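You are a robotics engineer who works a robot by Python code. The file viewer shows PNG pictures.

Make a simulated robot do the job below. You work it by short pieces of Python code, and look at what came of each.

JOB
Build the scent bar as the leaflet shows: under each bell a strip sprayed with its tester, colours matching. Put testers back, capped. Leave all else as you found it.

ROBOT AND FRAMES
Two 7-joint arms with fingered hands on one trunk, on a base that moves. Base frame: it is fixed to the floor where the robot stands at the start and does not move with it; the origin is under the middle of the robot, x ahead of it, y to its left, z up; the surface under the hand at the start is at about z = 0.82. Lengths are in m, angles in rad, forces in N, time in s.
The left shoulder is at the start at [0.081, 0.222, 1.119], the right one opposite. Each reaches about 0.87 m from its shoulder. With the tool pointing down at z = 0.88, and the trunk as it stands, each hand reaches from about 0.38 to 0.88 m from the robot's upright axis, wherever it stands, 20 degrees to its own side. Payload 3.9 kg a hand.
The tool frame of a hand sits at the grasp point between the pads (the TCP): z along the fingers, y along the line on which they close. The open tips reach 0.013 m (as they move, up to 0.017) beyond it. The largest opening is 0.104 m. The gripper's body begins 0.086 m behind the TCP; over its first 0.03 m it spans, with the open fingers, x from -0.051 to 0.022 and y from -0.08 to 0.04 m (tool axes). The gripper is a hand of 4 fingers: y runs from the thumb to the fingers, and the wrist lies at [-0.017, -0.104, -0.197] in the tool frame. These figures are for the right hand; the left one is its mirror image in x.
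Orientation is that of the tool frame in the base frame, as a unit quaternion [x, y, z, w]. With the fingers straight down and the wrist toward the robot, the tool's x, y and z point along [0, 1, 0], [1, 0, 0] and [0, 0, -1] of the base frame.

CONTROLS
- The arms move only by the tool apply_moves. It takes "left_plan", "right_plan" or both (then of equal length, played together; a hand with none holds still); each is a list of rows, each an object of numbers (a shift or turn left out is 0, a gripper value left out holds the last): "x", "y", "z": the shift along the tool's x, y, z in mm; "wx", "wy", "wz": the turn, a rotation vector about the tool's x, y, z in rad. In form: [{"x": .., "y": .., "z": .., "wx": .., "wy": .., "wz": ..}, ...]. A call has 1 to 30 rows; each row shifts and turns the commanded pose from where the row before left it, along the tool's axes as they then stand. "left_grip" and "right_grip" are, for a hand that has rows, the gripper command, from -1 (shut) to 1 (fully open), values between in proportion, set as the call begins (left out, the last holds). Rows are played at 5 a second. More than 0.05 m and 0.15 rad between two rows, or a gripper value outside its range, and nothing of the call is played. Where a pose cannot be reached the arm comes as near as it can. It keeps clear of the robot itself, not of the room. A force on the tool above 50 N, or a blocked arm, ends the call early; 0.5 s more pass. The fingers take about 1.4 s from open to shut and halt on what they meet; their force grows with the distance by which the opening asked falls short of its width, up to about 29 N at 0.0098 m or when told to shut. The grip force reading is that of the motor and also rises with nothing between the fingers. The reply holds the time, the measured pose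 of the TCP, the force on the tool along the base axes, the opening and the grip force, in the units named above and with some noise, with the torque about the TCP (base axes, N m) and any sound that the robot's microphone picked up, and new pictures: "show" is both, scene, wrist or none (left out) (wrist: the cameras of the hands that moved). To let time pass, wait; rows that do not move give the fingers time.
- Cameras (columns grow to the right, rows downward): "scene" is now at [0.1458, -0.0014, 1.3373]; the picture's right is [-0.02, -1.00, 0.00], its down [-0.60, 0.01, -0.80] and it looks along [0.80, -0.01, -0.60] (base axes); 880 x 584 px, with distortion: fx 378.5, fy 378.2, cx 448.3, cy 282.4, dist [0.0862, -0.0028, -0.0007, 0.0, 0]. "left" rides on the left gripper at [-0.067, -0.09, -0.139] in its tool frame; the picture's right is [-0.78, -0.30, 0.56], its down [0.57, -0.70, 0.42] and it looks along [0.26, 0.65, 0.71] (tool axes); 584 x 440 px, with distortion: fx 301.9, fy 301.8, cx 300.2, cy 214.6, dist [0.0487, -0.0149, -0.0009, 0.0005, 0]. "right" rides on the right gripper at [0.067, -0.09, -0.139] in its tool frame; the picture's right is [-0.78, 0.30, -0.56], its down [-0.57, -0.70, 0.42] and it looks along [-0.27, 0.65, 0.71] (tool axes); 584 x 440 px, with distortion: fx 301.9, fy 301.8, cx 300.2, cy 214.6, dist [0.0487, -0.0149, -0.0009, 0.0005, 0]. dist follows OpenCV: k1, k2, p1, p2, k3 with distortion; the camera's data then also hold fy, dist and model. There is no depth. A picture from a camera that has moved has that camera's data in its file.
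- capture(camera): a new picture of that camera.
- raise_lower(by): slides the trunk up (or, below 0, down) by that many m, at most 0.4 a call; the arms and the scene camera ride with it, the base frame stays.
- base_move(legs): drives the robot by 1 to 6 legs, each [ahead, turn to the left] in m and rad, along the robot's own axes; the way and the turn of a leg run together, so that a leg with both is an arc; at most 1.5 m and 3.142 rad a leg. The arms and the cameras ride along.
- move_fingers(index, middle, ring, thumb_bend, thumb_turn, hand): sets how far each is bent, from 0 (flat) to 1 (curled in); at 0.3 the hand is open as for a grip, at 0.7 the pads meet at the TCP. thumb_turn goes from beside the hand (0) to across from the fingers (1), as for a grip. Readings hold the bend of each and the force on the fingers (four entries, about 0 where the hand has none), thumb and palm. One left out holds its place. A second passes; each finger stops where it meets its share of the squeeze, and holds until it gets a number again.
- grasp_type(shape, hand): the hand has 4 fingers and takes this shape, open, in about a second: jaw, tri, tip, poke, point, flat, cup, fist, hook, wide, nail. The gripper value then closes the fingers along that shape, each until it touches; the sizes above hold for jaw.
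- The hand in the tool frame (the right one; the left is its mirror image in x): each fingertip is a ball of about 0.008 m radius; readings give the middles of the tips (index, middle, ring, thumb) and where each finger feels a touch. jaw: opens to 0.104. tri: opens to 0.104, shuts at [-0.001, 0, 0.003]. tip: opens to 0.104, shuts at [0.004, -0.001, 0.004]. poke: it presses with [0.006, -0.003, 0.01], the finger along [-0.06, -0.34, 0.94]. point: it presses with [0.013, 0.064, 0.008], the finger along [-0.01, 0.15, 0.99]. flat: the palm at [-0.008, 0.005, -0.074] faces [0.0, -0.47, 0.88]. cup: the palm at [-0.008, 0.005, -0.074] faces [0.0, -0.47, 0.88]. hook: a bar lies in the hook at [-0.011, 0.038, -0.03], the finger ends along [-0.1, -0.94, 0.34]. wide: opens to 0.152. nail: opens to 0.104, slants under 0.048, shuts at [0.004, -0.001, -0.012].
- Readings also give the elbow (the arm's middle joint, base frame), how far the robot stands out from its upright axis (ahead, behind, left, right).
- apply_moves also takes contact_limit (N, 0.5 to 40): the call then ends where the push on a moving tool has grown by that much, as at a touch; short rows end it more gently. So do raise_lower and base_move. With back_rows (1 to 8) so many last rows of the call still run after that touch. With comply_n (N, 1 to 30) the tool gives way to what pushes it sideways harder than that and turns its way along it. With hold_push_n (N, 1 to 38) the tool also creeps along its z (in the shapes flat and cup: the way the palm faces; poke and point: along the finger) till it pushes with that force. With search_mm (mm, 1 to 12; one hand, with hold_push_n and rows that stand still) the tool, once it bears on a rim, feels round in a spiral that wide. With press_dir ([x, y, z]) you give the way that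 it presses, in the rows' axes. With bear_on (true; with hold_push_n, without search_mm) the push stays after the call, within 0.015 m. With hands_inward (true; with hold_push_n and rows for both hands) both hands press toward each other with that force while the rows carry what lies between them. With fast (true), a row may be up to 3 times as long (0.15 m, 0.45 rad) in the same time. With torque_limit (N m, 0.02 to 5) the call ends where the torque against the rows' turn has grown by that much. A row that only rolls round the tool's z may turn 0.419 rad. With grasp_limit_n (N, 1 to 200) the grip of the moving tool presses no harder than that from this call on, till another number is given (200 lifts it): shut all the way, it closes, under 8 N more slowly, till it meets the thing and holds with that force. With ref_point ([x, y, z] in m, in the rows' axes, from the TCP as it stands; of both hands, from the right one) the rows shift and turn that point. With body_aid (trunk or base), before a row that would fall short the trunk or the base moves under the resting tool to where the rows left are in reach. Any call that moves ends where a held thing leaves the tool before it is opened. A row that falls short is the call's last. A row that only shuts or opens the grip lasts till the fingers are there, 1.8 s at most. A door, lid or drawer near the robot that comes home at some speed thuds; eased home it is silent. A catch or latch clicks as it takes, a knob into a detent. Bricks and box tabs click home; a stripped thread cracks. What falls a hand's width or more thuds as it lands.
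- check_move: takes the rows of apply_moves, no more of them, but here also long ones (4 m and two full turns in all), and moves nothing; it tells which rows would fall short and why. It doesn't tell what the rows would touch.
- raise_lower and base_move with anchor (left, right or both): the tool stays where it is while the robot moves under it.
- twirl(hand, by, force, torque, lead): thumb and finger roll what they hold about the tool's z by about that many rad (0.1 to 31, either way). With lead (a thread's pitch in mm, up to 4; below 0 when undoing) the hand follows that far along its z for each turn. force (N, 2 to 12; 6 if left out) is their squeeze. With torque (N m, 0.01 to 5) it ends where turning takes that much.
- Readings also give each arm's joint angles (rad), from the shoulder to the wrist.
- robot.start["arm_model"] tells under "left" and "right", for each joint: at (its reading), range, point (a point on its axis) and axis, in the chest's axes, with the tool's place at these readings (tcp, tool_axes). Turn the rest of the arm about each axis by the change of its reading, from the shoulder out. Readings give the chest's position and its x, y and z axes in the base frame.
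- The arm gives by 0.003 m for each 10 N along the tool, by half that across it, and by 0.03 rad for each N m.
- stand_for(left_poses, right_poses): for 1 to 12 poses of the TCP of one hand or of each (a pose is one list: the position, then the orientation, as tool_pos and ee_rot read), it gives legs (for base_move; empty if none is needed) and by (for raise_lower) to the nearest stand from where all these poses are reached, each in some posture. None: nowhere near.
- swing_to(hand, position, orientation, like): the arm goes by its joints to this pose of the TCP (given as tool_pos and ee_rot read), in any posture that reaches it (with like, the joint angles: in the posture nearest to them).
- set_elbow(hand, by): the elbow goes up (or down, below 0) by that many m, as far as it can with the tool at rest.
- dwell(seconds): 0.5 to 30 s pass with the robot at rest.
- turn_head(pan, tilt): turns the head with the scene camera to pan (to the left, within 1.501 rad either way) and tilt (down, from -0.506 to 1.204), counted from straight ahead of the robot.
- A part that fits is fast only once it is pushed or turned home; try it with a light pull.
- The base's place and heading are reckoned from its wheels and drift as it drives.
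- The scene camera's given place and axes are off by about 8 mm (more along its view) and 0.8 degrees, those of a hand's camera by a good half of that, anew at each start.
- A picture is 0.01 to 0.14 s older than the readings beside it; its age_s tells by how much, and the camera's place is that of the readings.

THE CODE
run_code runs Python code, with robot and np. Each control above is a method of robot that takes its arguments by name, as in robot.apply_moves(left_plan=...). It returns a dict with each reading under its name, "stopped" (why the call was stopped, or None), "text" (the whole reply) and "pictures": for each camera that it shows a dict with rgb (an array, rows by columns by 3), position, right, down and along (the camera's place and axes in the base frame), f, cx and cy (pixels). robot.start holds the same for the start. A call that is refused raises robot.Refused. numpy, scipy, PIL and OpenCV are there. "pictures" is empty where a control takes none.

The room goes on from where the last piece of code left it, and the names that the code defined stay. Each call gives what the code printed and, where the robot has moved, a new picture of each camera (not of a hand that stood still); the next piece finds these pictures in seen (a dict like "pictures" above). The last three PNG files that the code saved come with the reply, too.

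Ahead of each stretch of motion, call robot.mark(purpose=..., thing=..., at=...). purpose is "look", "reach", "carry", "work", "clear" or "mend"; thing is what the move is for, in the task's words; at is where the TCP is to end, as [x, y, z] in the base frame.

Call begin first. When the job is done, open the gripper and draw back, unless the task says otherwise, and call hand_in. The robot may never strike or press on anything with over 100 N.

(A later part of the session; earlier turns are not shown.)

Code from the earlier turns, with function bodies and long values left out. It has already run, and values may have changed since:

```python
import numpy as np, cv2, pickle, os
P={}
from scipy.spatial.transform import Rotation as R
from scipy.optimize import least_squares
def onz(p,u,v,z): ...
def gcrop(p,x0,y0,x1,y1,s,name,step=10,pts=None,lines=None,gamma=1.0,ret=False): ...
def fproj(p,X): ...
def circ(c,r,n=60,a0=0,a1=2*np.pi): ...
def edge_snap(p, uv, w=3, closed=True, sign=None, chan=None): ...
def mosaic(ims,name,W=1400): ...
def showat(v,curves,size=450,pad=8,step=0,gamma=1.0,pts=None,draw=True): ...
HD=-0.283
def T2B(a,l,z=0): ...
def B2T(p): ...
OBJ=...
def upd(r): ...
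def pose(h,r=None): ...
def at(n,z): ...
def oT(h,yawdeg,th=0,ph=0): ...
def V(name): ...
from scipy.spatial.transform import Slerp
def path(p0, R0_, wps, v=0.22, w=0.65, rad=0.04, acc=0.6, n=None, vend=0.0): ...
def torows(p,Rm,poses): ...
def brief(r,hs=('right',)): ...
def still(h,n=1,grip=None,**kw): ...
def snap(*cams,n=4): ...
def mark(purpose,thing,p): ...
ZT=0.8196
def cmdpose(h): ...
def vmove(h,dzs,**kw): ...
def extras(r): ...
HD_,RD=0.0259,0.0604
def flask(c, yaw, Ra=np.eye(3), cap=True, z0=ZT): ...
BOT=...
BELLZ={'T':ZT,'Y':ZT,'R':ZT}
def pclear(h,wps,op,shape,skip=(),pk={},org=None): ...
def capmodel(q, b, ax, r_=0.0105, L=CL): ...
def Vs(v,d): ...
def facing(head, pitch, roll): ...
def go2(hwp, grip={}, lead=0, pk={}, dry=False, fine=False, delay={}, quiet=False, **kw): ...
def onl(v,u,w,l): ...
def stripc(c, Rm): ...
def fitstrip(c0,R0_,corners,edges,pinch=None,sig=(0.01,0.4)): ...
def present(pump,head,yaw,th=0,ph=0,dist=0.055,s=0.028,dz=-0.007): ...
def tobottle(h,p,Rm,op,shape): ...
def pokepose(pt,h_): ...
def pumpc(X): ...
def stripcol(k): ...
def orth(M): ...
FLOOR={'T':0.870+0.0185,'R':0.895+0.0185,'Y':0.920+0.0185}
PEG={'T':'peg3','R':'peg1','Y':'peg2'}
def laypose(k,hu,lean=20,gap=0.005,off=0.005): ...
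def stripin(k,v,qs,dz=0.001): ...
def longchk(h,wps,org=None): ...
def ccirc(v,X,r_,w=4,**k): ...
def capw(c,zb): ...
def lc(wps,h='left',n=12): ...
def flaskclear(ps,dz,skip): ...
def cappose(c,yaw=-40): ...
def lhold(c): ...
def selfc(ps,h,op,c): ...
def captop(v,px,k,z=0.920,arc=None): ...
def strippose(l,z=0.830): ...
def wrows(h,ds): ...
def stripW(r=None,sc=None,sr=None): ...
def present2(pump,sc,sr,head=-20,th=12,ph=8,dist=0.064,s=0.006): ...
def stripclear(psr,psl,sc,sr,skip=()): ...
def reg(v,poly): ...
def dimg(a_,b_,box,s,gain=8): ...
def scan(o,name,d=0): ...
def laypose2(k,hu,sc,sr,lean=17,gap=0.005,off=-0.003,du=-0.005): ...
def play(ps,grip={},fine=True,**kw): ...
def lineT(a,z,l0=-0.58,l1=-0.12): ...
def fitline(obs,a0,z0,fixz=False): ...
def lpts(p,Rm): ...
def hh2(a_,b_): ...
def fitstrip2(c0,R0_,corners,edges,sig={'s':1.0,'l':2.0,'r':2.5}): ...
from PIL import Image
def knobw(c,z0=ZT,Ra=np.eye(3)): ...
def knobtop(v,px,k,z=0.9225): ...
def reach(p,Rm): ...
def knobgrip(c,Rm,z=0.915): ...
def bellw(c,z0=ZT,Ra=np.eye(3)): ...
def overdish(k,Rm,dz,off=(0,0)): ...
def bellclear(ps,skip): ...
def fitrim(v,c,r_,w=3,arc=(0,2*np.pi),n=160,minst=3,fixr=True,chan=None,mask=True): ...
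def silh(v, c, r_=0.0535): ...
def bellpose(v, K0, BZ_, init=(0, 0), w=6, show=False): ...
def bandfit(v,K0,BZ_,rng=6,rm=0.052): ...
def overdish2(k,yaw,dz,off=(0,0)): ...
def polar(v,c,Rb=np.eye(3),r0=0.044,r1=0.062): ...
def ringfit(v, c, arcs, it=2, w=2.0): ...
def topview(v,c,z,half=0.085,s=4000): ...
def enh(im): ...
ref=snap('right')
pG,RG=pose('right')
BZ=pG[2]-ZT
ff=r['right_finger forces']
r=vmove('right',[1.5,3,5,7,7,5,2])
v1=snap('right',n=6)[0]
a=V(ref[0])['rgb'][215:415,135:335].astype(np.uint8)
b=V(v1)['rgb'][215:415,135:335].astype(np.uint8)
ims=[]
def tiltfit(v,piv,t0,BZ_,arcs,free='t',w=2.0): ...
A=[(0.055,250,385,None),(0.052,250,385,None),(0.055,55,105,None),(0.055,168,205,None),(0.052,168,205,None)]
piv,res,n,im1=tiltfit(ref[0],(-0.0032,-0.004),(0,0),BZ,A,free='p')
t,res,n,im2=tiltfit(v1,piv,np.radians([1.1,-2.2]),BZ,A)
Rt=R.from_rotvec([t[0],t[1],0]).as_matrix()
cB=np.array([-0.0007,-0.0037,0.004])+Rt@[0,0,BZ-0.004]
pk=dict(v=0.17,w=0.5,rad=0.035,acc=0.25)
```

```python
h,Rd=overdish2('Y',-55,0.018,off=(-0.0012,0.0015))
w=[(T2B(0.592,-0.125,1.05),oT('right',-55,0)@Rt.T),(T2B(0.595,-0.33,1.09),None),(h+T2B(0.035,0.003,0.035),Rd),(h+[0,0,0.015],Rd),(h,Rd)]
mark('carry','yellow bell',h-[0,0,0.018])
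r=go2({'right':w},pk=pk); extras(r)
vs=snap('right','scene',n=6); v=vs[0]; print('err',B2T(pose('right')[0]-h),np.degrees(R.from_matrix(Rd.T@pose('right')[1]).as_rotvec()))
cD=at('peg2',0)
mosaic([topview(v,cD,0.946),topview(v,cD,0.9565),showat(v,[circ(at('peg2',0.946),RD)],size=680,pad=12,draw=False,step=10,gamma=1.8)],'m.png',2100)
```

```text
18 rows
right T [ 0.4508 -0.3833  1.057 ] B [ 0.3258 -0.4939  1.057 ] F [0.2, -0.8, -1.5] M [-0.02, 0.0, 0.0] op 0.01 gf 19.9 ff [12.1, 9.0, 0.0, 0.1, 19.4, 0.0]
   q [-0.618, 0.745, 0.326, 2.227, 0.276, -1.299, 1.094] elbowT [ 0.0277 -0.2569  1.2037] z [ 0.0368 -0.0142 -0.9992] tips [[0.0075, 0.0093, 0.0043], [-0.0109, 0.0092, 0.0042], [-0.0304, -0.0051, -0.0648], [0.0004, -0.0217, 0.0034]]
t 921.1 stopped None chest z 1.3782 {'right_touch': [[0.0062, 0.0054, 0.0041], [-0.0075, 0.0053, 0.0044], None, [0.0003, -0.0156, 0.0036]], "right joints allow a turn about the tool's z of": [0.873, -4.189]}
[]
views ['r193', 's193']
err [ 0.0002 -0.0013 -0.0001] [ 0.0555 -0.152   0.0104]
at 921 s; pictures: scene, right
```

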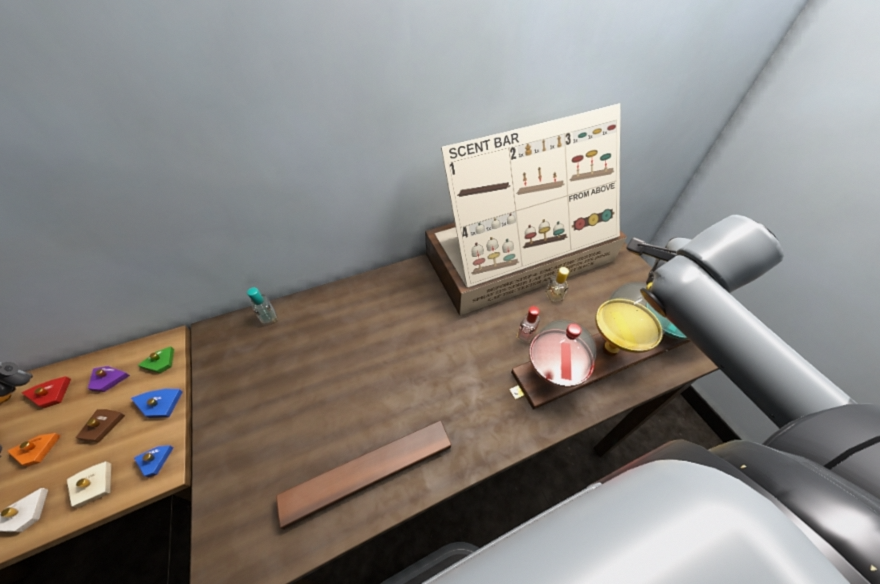

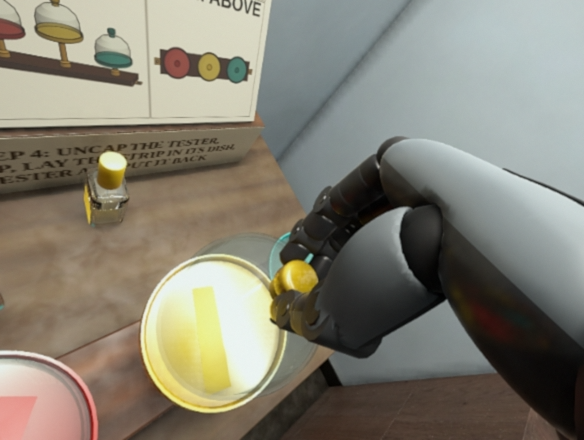

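```python
v='r193'; p_,R_=pose('right')
cd=at('peg2',FLOOR['Y']+0.0075)+T2B(-0.003,0.001,0)
d,rd,e1=fitrim(v,cd,RD,w=4,fixr=False); d,rd,e1=fitrim(v,d,RD,w=2,fixr=False); print('dish',B2T(d),rd)
chb=[0,0,1.0]
A2=[(0.055,240,375,None),(0.052,240,375,None)]
t2,res,n,im2=tiltfit(v,piv,t,BZ,A2,w=2.0); print(np.degrees(t2),res,n)
b=p_+R_@(np.r_[piv,0.004]+R.from_rotvec([*t2,0]).as_matrix()@[0,0,BZ-0.004]); print('bell',B2T(b),'dish-bell',B2T(d-b))
X=np.array([onz(V(v),*q,FLOOR['Y']+0.0005) for q in [(193,288),(213,287),(231,388),(206,393)]]); D=np.array([B2T(x-d)[:2] for x in X]); print(D,np.linalg.norm(D,axis=1))
Image.fromarray(polar(v,b,R_@R.from_rotvec([*t2,0]).as_matrix())).save('m2.png')
mosaic([im2,showat(v,[circ(d,rd)],size=700,pad=10,pts=e1),showat(v,[circ(d,rd)],size=700,pad=10,draw=False,step=10,gamma=2.0)],'m.png',1450)
```

```text
dish [ 0.4465 -0.3782  0.946 ] 0.05993077452643111
[ 2.3762 -1.0925] 0.10883434595227652 114
bell [ 0.4464 -0.381   0.9563] dish-bell [ 0.0001  0.0028 -0.0103]
[[ 0.0371  0.0076]
 [ 0.0307 -0.0081]
 [-0.0456  0.0132]
 [-0.0376  0.0306]] [0.0378 0.0318 0.0474 0.0485]
at 921 s; pictures: m2.png, m.png
```

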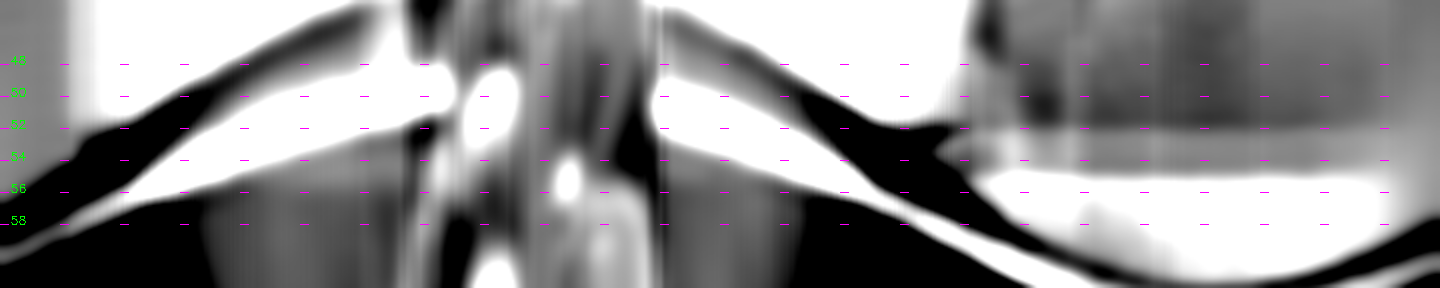

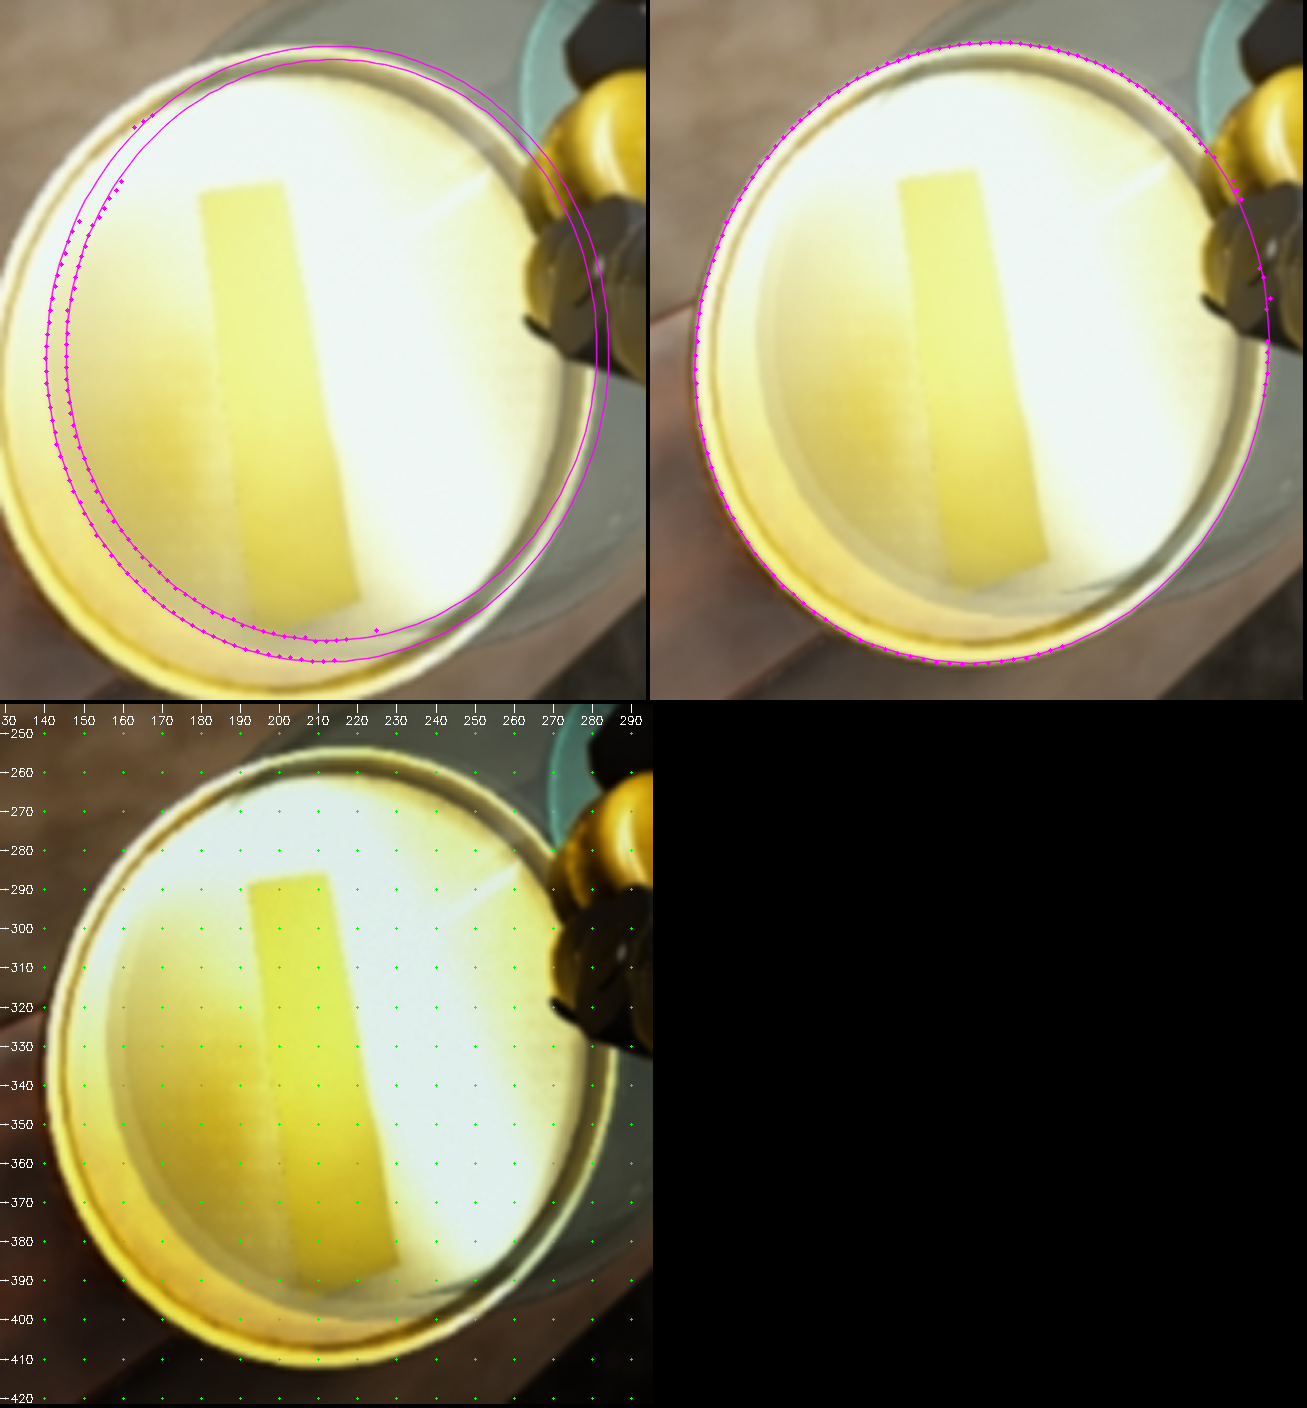

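```python
Rt2=R.from_rotvec([*t2,0]).as_matrix(); cB2=np.r_[piv,0.004]+Rt2@[0,0,BZ-0.004]
Rn=oT('right',-55,0)@Rt2.T
tb=b+T2B(-0.0006,0.0026,0)
p1=np.r_[tb[:2],FLOOR['Y']+0.011]-Rn@cB2; p2=np.r_[tb[:2],FLOOR['Y']+0.004]-Rn@cB2
ps=[(p_+(p1-p_)*f,Slerp([0,1],R.from_matrix([R_,Rn]))([f]).as_matrix()[0]) for f in (0.3,0.7,1.0)]+[(p1+(p2-p1)*f,Rn) for f in (0.35,0.7,1.0)]
r=upd(robot.apply_moves(right_plan=torows(p_,R_,ps),contact_limit=2.0)); brief(r)
v=snap('right',n=6)[0]; p_,R_=pose('right')
d,rd,e1=fitrim(v,d,RD,w=4,fixr=False); d,rd,e1=fitrim(v,d,RD,w=2,fixr=False); print('dish',B2T(d),rd)
t3,res,n,im2=tiltfit(v,piv,t2,BZ,A2,w=1.6); print(np.degrees(t3),res,n)
b=p_+R_@(np.r_[piv,0.004]+R.from_rotvec([*t3,0]).as_matrix()@[0,0,BZ-0.004]); print('bell',B2T(b),'dish-bell',B2T(d-b))
print('level',np.degrees(B2T(R_@R.from_rotvec([*t3,0]).as_matrix()[:,2])[:2]))
mosaic([im2,showat(v,[circ(d,rd)],size=700,pad=10,pts=e1),showat(v,[circ(d,rd)],size=700,pad=10,draw=False,step=10,gamma=2.0)],'m.png',1450)
```

```text
right T [ 0.4499 -0.3788  1.0437] B [ 0.3262 -0.4894  1.0437] F [-0.3, 0.2, -1.8] M [0.0, -0.01, -0.01] op 0.0104 gf 20.8 ff [12.5, 7.7, 0.1, 0.1, 18.8, 0.1]
   q [-0.625, 0.737, 0.278, 2.213, 0.211, -1.267, 1.127] elbowT [ 0.024  -0.252   1.2041] z [ 0.0315 -0.0313 -0.999 ] tips [[0.0075, 0.0093, 0.0043], [-0.0109, 0.0092, 0.0042], [-0.0304, -0.0051, -0.0648], [0.0004, -0.0217, 0.0034]]
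t 922.7 stopped None chest z 1.3805 {'right_touch': [[0.0069, 0.0061, 0.0038], [-0.008, 0.0047, 0.0042], None, [0.0014, -0.0144, 0.0041]], "right joints allow a turn about the tool's z of": [1.047, -4.189]}
views ['r194']
dish [ 0.4476 -0.3781  0.946 ] 0.059956317235733775
[ 2.412  -0.4104] 0.21508316865467 93
bell [ 0.4464 -0.3777  0.943 ] dish-bell [ 0.0011 -0.0005  0.003 ]
level [0.5169 0.526 ]
at 923 s; pictures: scene, right, m.png
```

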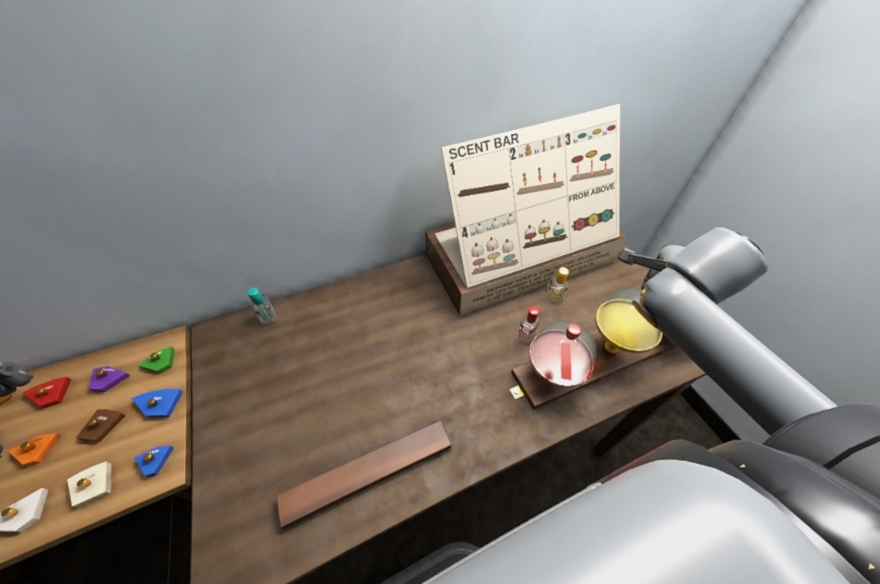

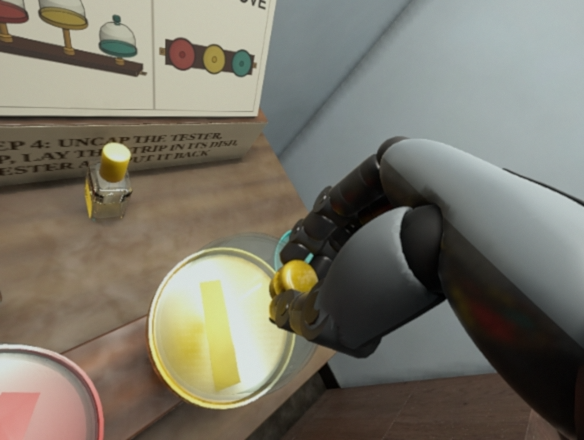

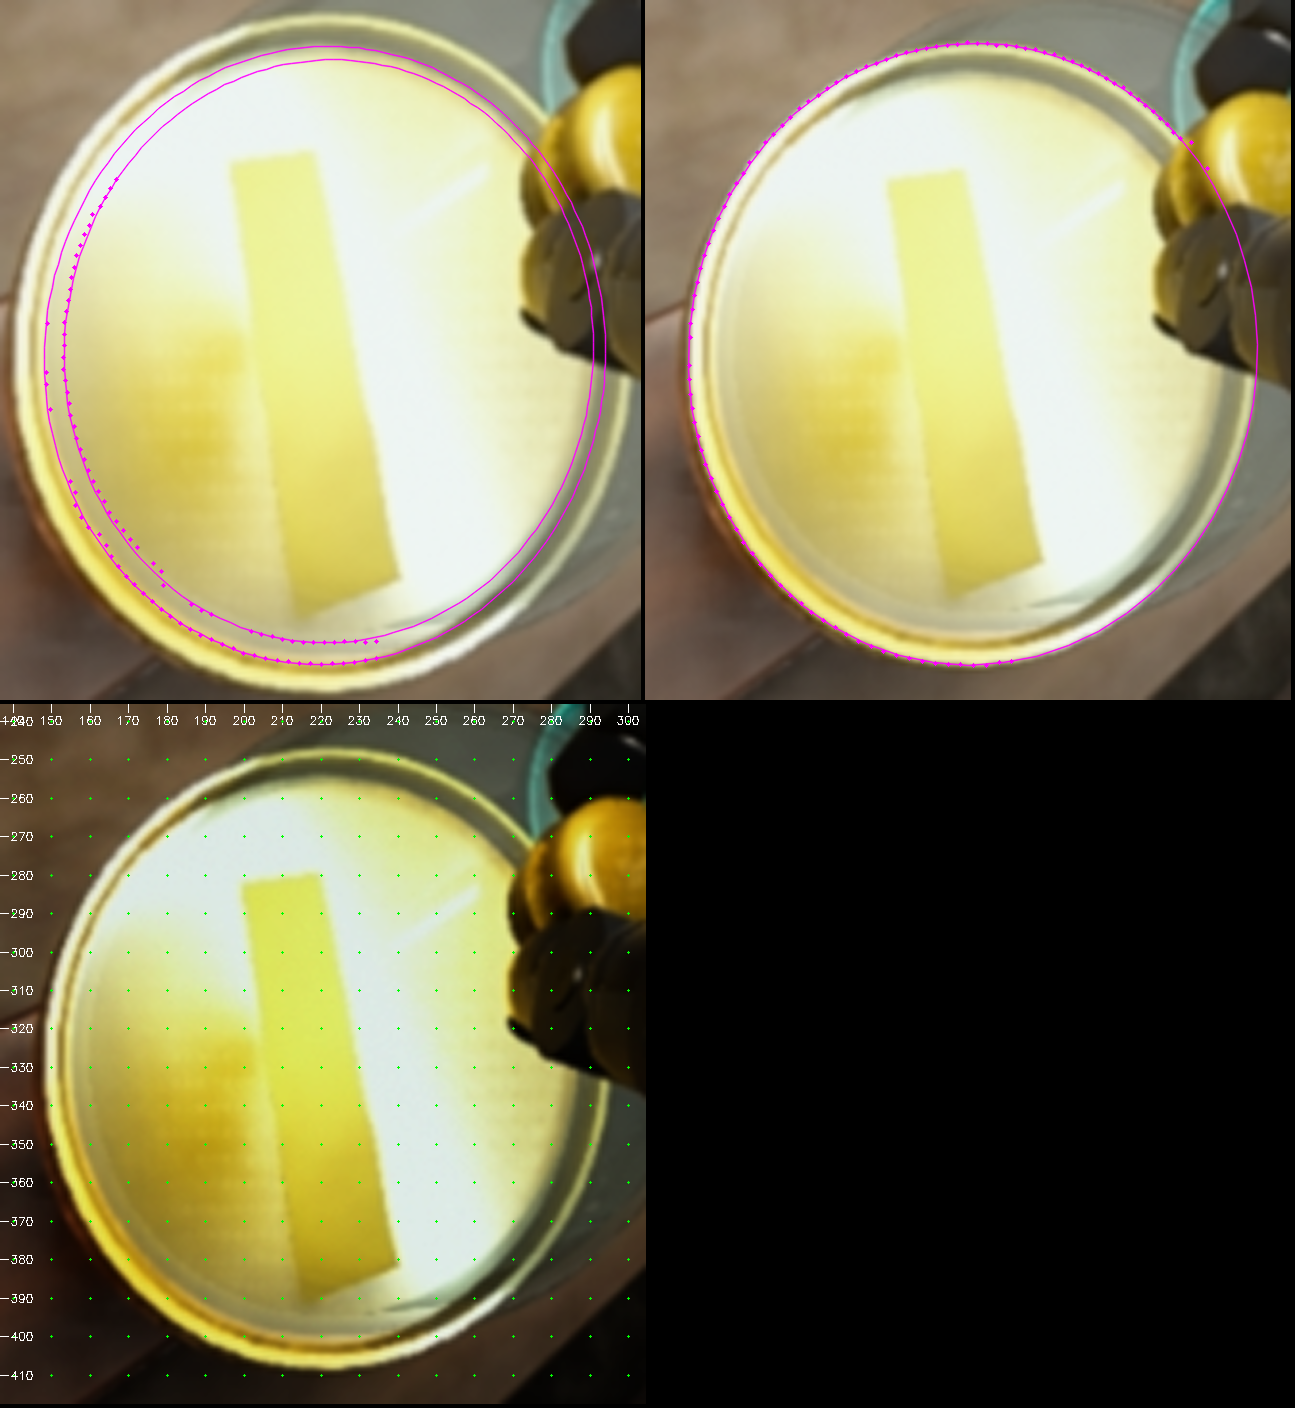

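```python
r=vmove('right',[-1.2,-1.2,-1,-1,-0.8,-0.8,-0.8,-0.8],contact_limit=1.8)
p_,R_=pose('right'); print('bottom',(p_+R_@cB2)[2],FLOOR['Y'])
v=snap('right',n=4)[0]
mosaic([showat(v,[circ(d,rd)],size=700,pad=12,draw=False,step=10,gamma=2.0),topview(v,d,0.939)],'m.png',1450)
```

```text
right T [ 0.4508 -0.3785  1.0384] B [ 0.3272 -0.4893  1.0384] F [-0.3, -0.7, 0.0] M [0.04, 0.0, -0.05] op 0.0104 gf 19.5 ff [12.4, 7.9, 0.0, 0.0, 18.9, 0.1]
   q [-0.62, 0.731, 0.267, 2.199, 0.202, -1.257, 1.127] elbowT [ 0.0246 -0.2512  1.2022] z [ 0.0315 -0.0313 -0.999 ] tips [[0.0075, 0.0093, 0.0043], [-0.0109, 0.0092, 0.0042], [-0.0304, -0.0051, -0.0648], [0.0004, -0.0217, 0.0034]]
t 924.9 stopped stopped in row 8 (right hand): the force on the tool changed by as much as was asked; the commanded pose now lies on the row's line, as far along as the tool got chest z 1.3804 {'right_touch': [[0.0063, 0.0063, 0.0039], [-0.0078, 0.0053, 0.004], None, [0.0019, -0.0149, 0.0037]], "right joints allow a turn about the tool's z of": [1.047, -4.189], 'stopped in row 8 (right hand)': "the force on the tool changed by as much as was asked; the commanded pose now lies on the row's line, as far along as the tool got"}
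bottom 0.9377212026242973 0.9385
views ['r195']
at 925 s; pictures: scene, right, m.png
```

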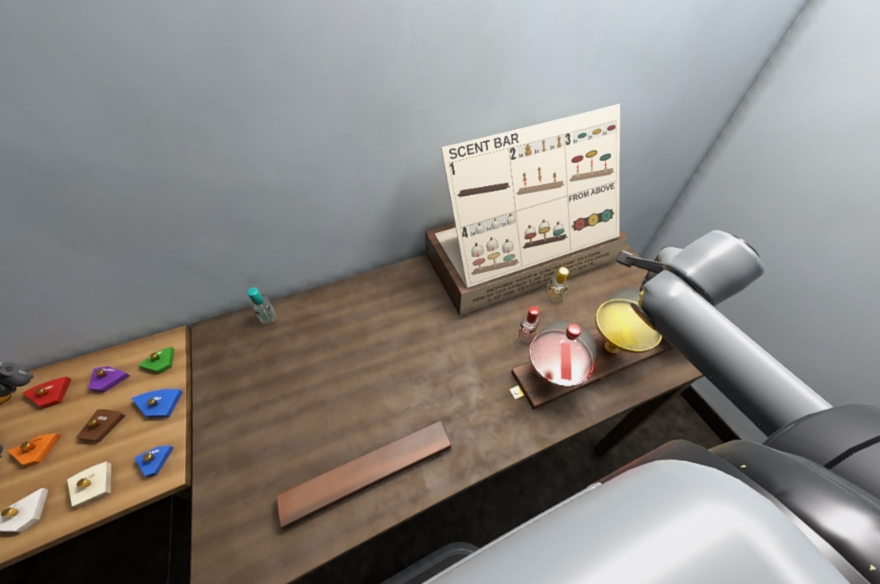

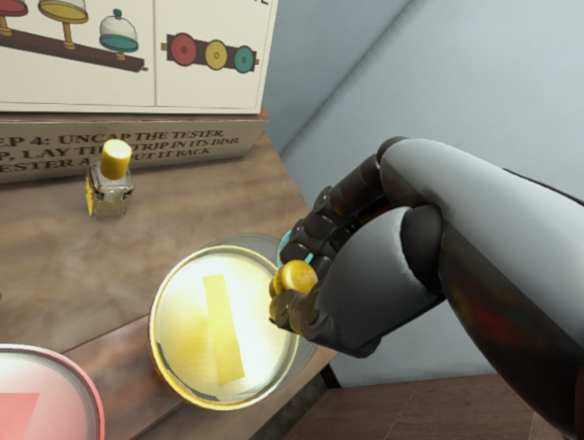

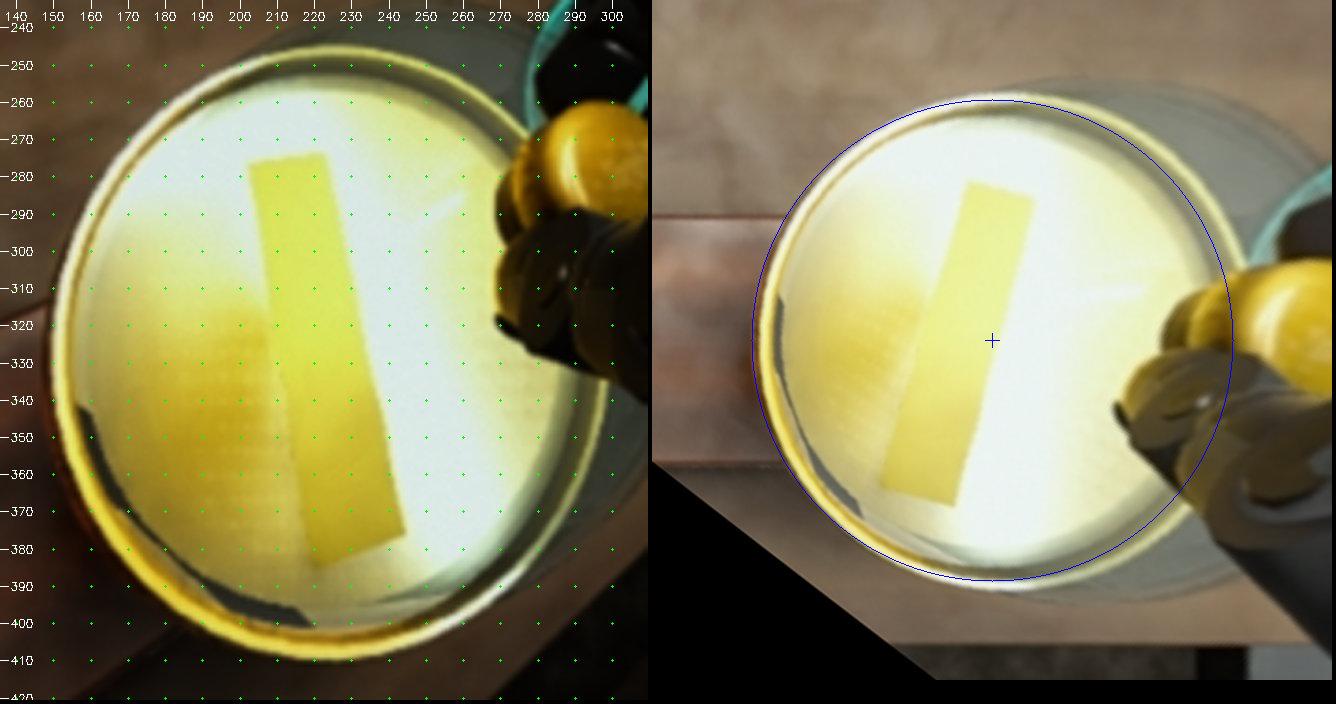

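```python
OBJ['bellY']=OBJ['peg2'].copy(); BELLZ['Y']=FLOOR['Y']
pS,RS=cmdpose('right')
pe=T2B(0.34,-0.56,1.16); Re=oT('right',-55,0)
w=[(pS+[0,0,0.06],RS),(pe,Re)]
pk=dict(v=0.16,w=0.5,rad=0.025,acc=0.25)
print(longchk('right',w),pclear('right',w,0.10,'tri',pk=pk))
mark('clear','yellow bell',pe)
ps=[(pS,RS)]*4+path(pS,RS,w,**pk)
rows=torows(pS,RS,ps)
assert robot.check_move(right_plan=rows)['text'].startswith('every')
r=upd(robot.apply_moves(right_plan=rows,left_plan=[{'x':0.0}]*len(rows),right_grip=1,left_grip=1)); brief(r,['right','left']); extras(r)
vs=snap('scene','right',n=10)
mosaic([gcrop(V(vs[0]),490,250,750,420,6,None,0,ret=True)],'m.png',1600)
```

```text
every row is in reach [('bellY', 25), ('bellR', 77), ('dishY', 81), ('bellT', 92)]
right T [ 0.3401 -0.5611  1.1611] B [ 0.1699 -0.6338  1.1611] F [0.2, 0.1, 0.0] M [0.02, -0.02, -0.01] op 0.0959 gf 0.0 ff [0.0, 0.1, 0.0, 0.0, 0.1, 0.0]
   q [-0.761, 0.836, 0.937, 1.957, 0.838, -1.278, 0.559] elbowT [-0.0009 -0.2744  1.2588] z [ 0.002   0.0003 -1.    ] tips [[0.0117, 0.0582, 0.0032], [-0.0106, 0.0605, 0.0037], [-0.0306, -0.0074, -0.0541], [0.0002, -0.0597, 0.0004]]
left T [0.5518 0.4793 1.1512] B [0.6637 0.3062 1.1512] F [-0.6, 0.2, -0.3] M [0.01, -0.03, 0.01] op 0.096 gf 0.0 ff [0.1, 0.1, 0.0, 0.0, 0.0, 0.0]
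   q [0.717, 2.101, -1.157, 2.4, 1.562, -0.229, 0.764] elbowT [0.1557 0.645  1.5065] z [-0.1245 -0.4034 -0.9065] tips [[-0.0121, 0.0559, 0.0043], [0.0111, 0.0603, 0.0037], [0.0297, -0.0062, -0.0538], [-0.0001, -0.0601, 0.0014]]
t 933.5 stopped None chest z 1.3808 {"left joints allow a turn about the tool's z of": [0.0, 0.0], "right joints allow a turn about the tool's z of": [2.443, -2.269]}
[]
views ['s196', 'r196']
at 938 s; pictures: scene, right, left, m.png
```

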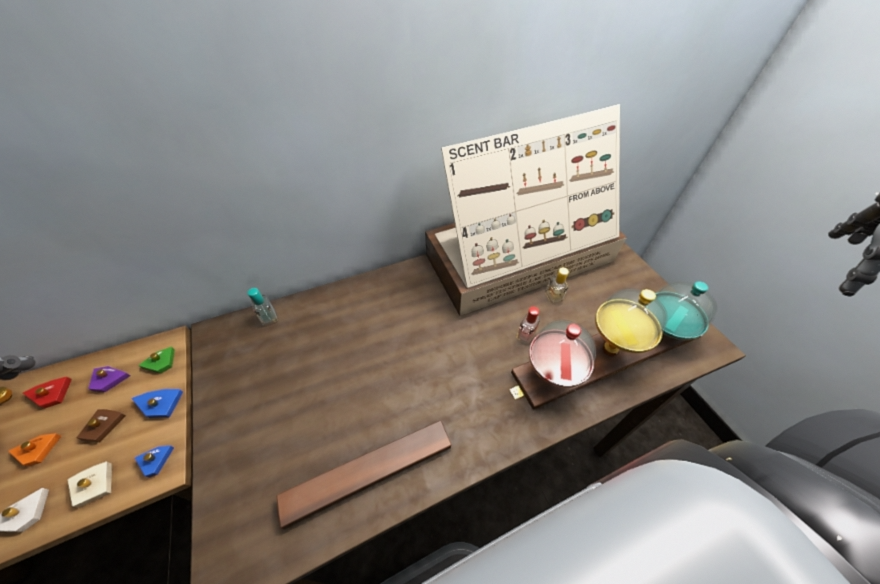

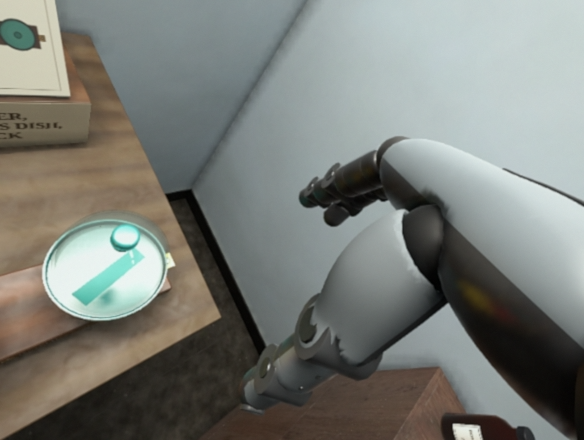

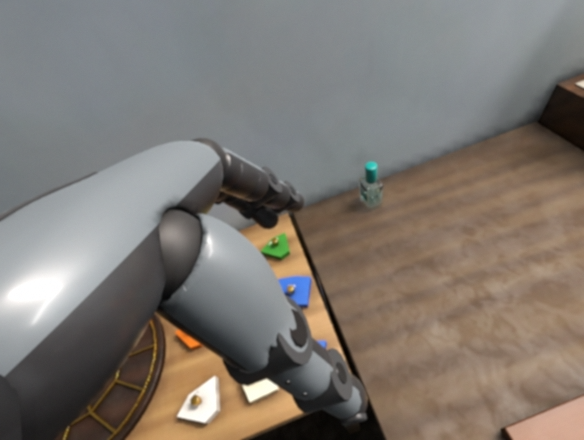

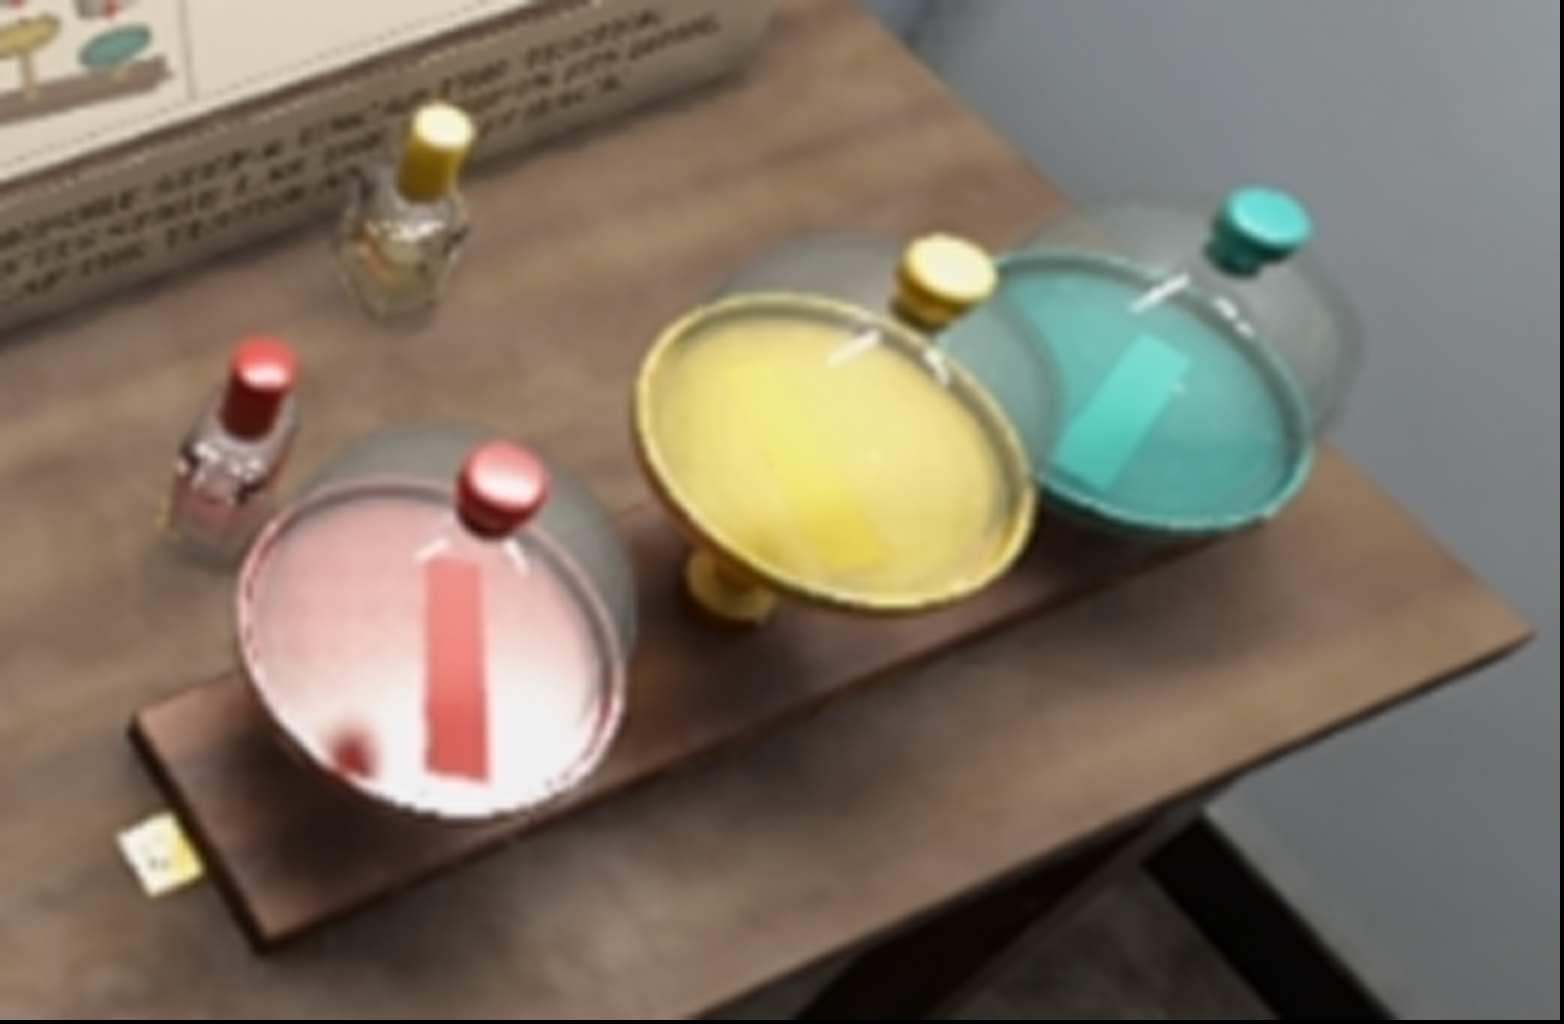

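```python
v='s196'; ims=[]
for k,px in (('R',(573.7,329.3)),('Y',(647.3,294.8)),('T',(700.5,286))):
    q=knobtop(v,px,k,z=FLOOR[k]+0.1029); print(k,'knob - peg (mm)',(B2T(q[:3]-at(PEG[k],0))[:2]*1000).round(1),'r',round(q[3],4))
    c=at(PEG[k],0); ims.append(topview(v,c,FLOOR[k]+0.0075,half=0.07))
for k,px,n in (('R',(534,311),'botR'),('Y',(563.3,271),'botY'),('T',(253,291),'botT')):
    q=captop(v,px,k); print(k,'tester cap - start place (mm)',(B2T(q[:3]-at(n,0))[:2]*1000).round(1),'r',round(q[3],4))
    ims.append(showat(v,flask(q[:2],HD+np.radians(BOT[k]['yaw'])),size=450,pad=8))
mosaic(ims,'m.png',1700)
k0=[k for k in P if k[0]=='s']; print(k0[:8])
a=P[k0[1]]['rgb'].astype(np.uint8); Image.fromarray(np.hstack([a,P[v]['rgb'].astype(np.uint8)])).save('m2.png')
print(BOT)
```

```text
R knob - peg (mm) [0.3 0.1] r 0.01
Y knob - peg (mm) [0.2 2.2] r 0.0116
T knob - peg (mm) [-0.3 -1.1] r 0.0112
R tester cap - start place (mm) [-1.9  2.8] r 0.0119
Y tester cap - start place (mm) [0.2 4. ] r 0.007
T tester cap - start place (mm) [-0.9 -3.7] r 0.01
['s0', 's1', 's2', 's3', 's4', 's6', 's7', 's8']
{'R': {'c': array([ 0.4699, -0.3878]), 'yaw': -149.4}, 'Y': {'c': array([ 0.4997, -0.5234]), 'yaw': -98.5}, 'T': {'c': array([0.8903, 0.0478]), 'yaw': 97.0}}
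at 938 s; pictures: m.png, m2.png
```

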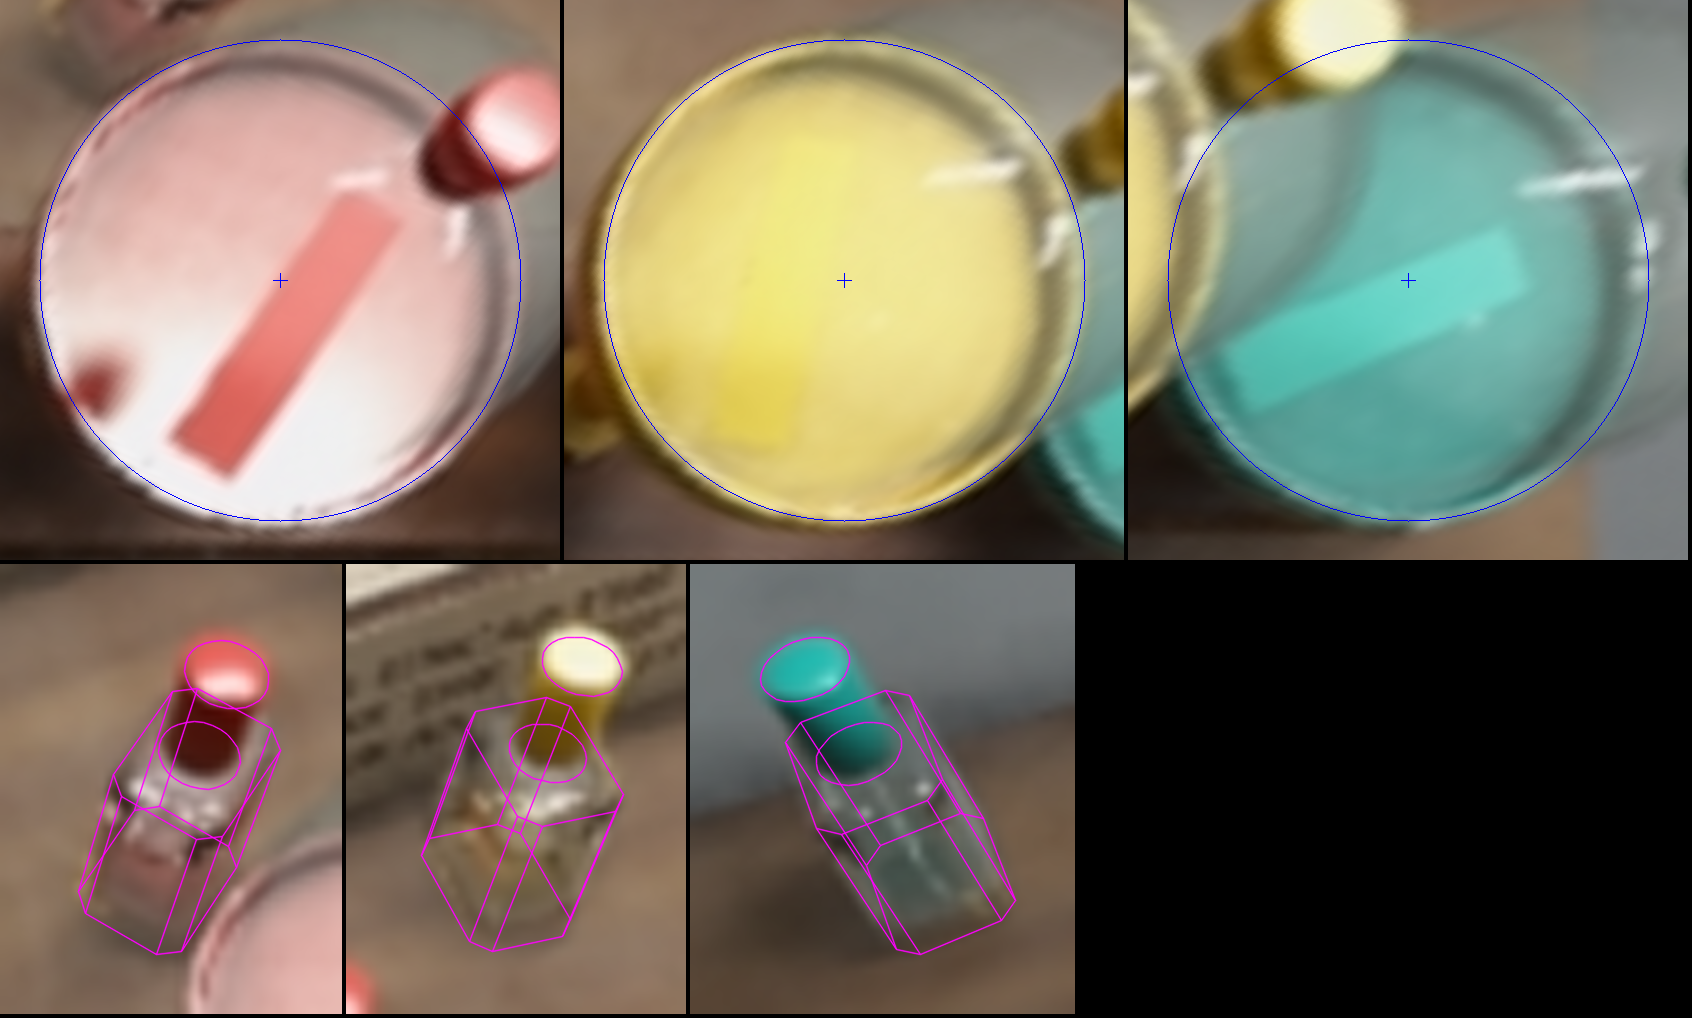

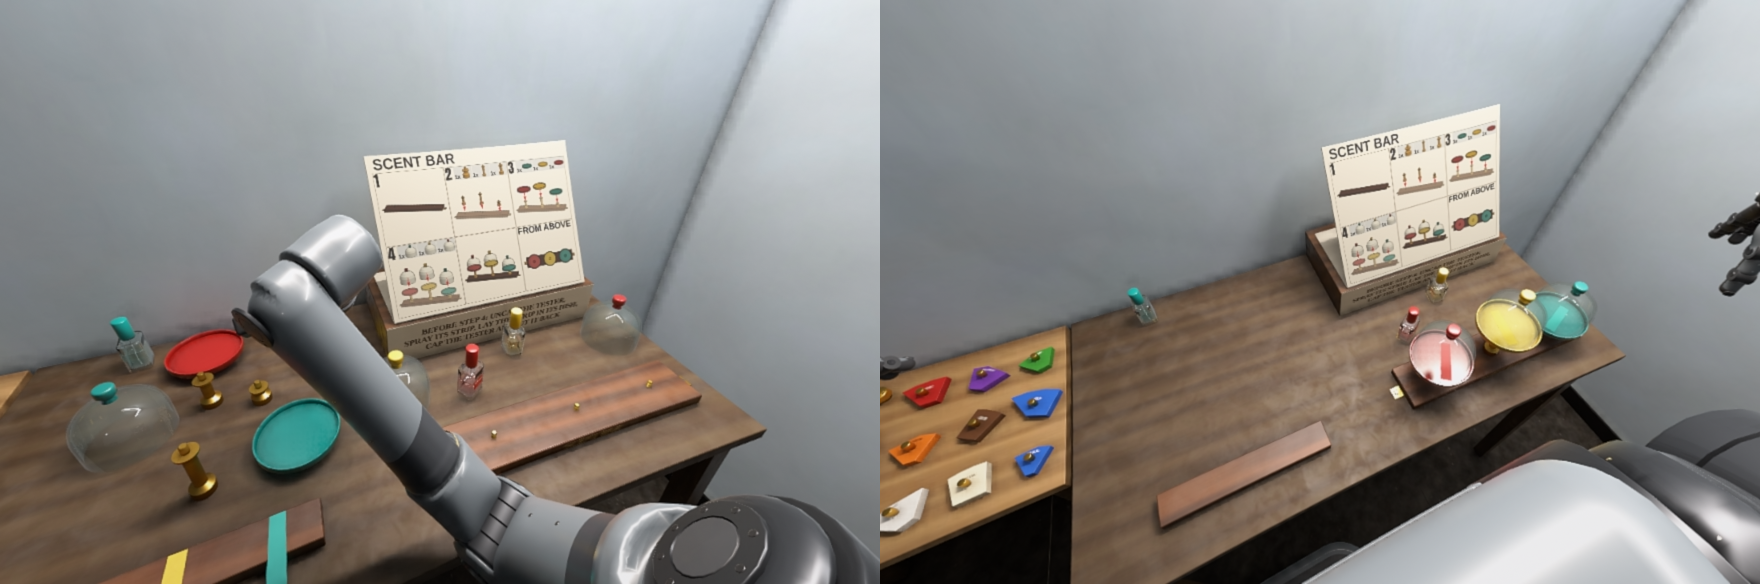

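```python
for px in ((442.5,422),(451,442),(277,497),(280,523)): print(B2T(onz(V('s196'),*px,0.84)))
print('start',[B2T(onz(V('s1'),*px,0.84)) for px in ((321,498),(326,535))])
mosaic([topview('s196',at(PEG[k],0),FLOOR[k],half=0.07) for k in 'RYT'],'m.png',1700)
```

```text
[0.4482 0.0193 0.84  ]
[0.4086 0.0191 0.84  ]
[0.4504 0.3196 0.84  ]
[0.4112 0.3195 0.84  ]
start [array([0.4511, 0.0193, 0.84  ]), array([0.4051, 0.0173, 0.84  ])]
at 938 s; pictures: m.png
```

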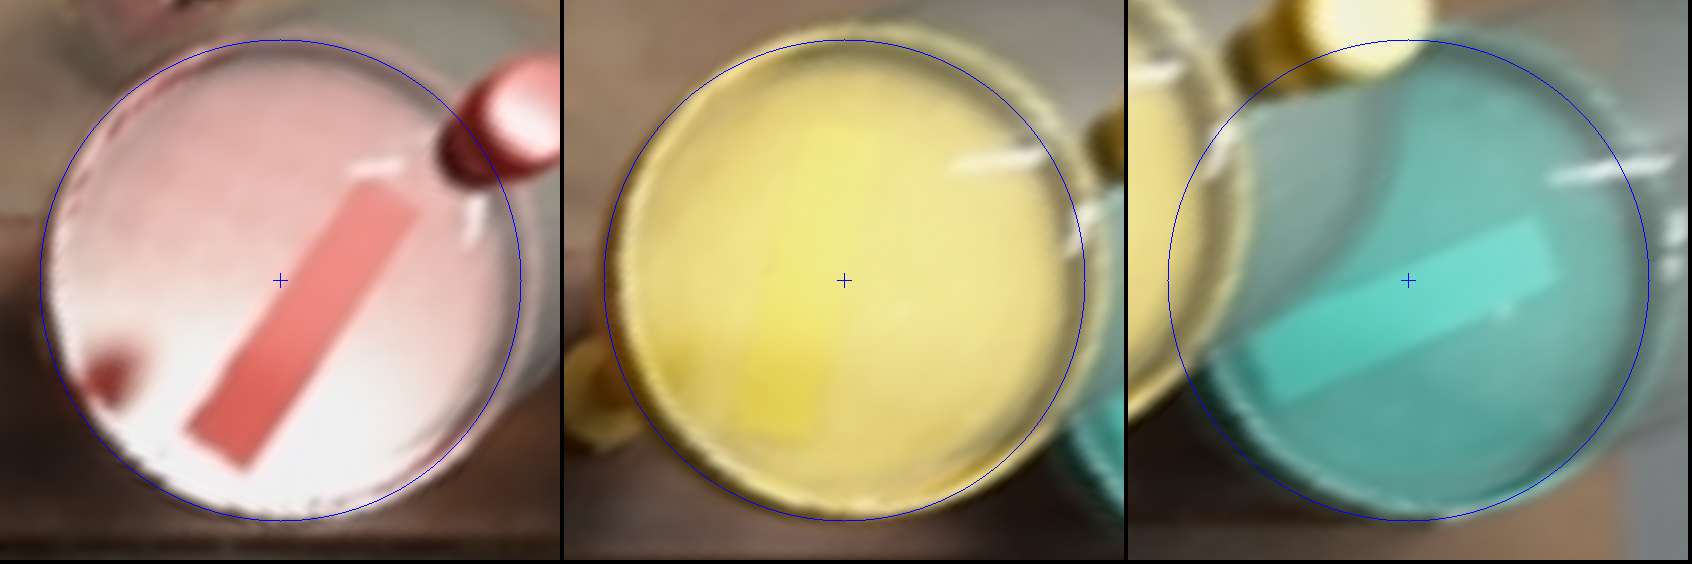

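Request:
hand_in()

```text
Handed in.
```

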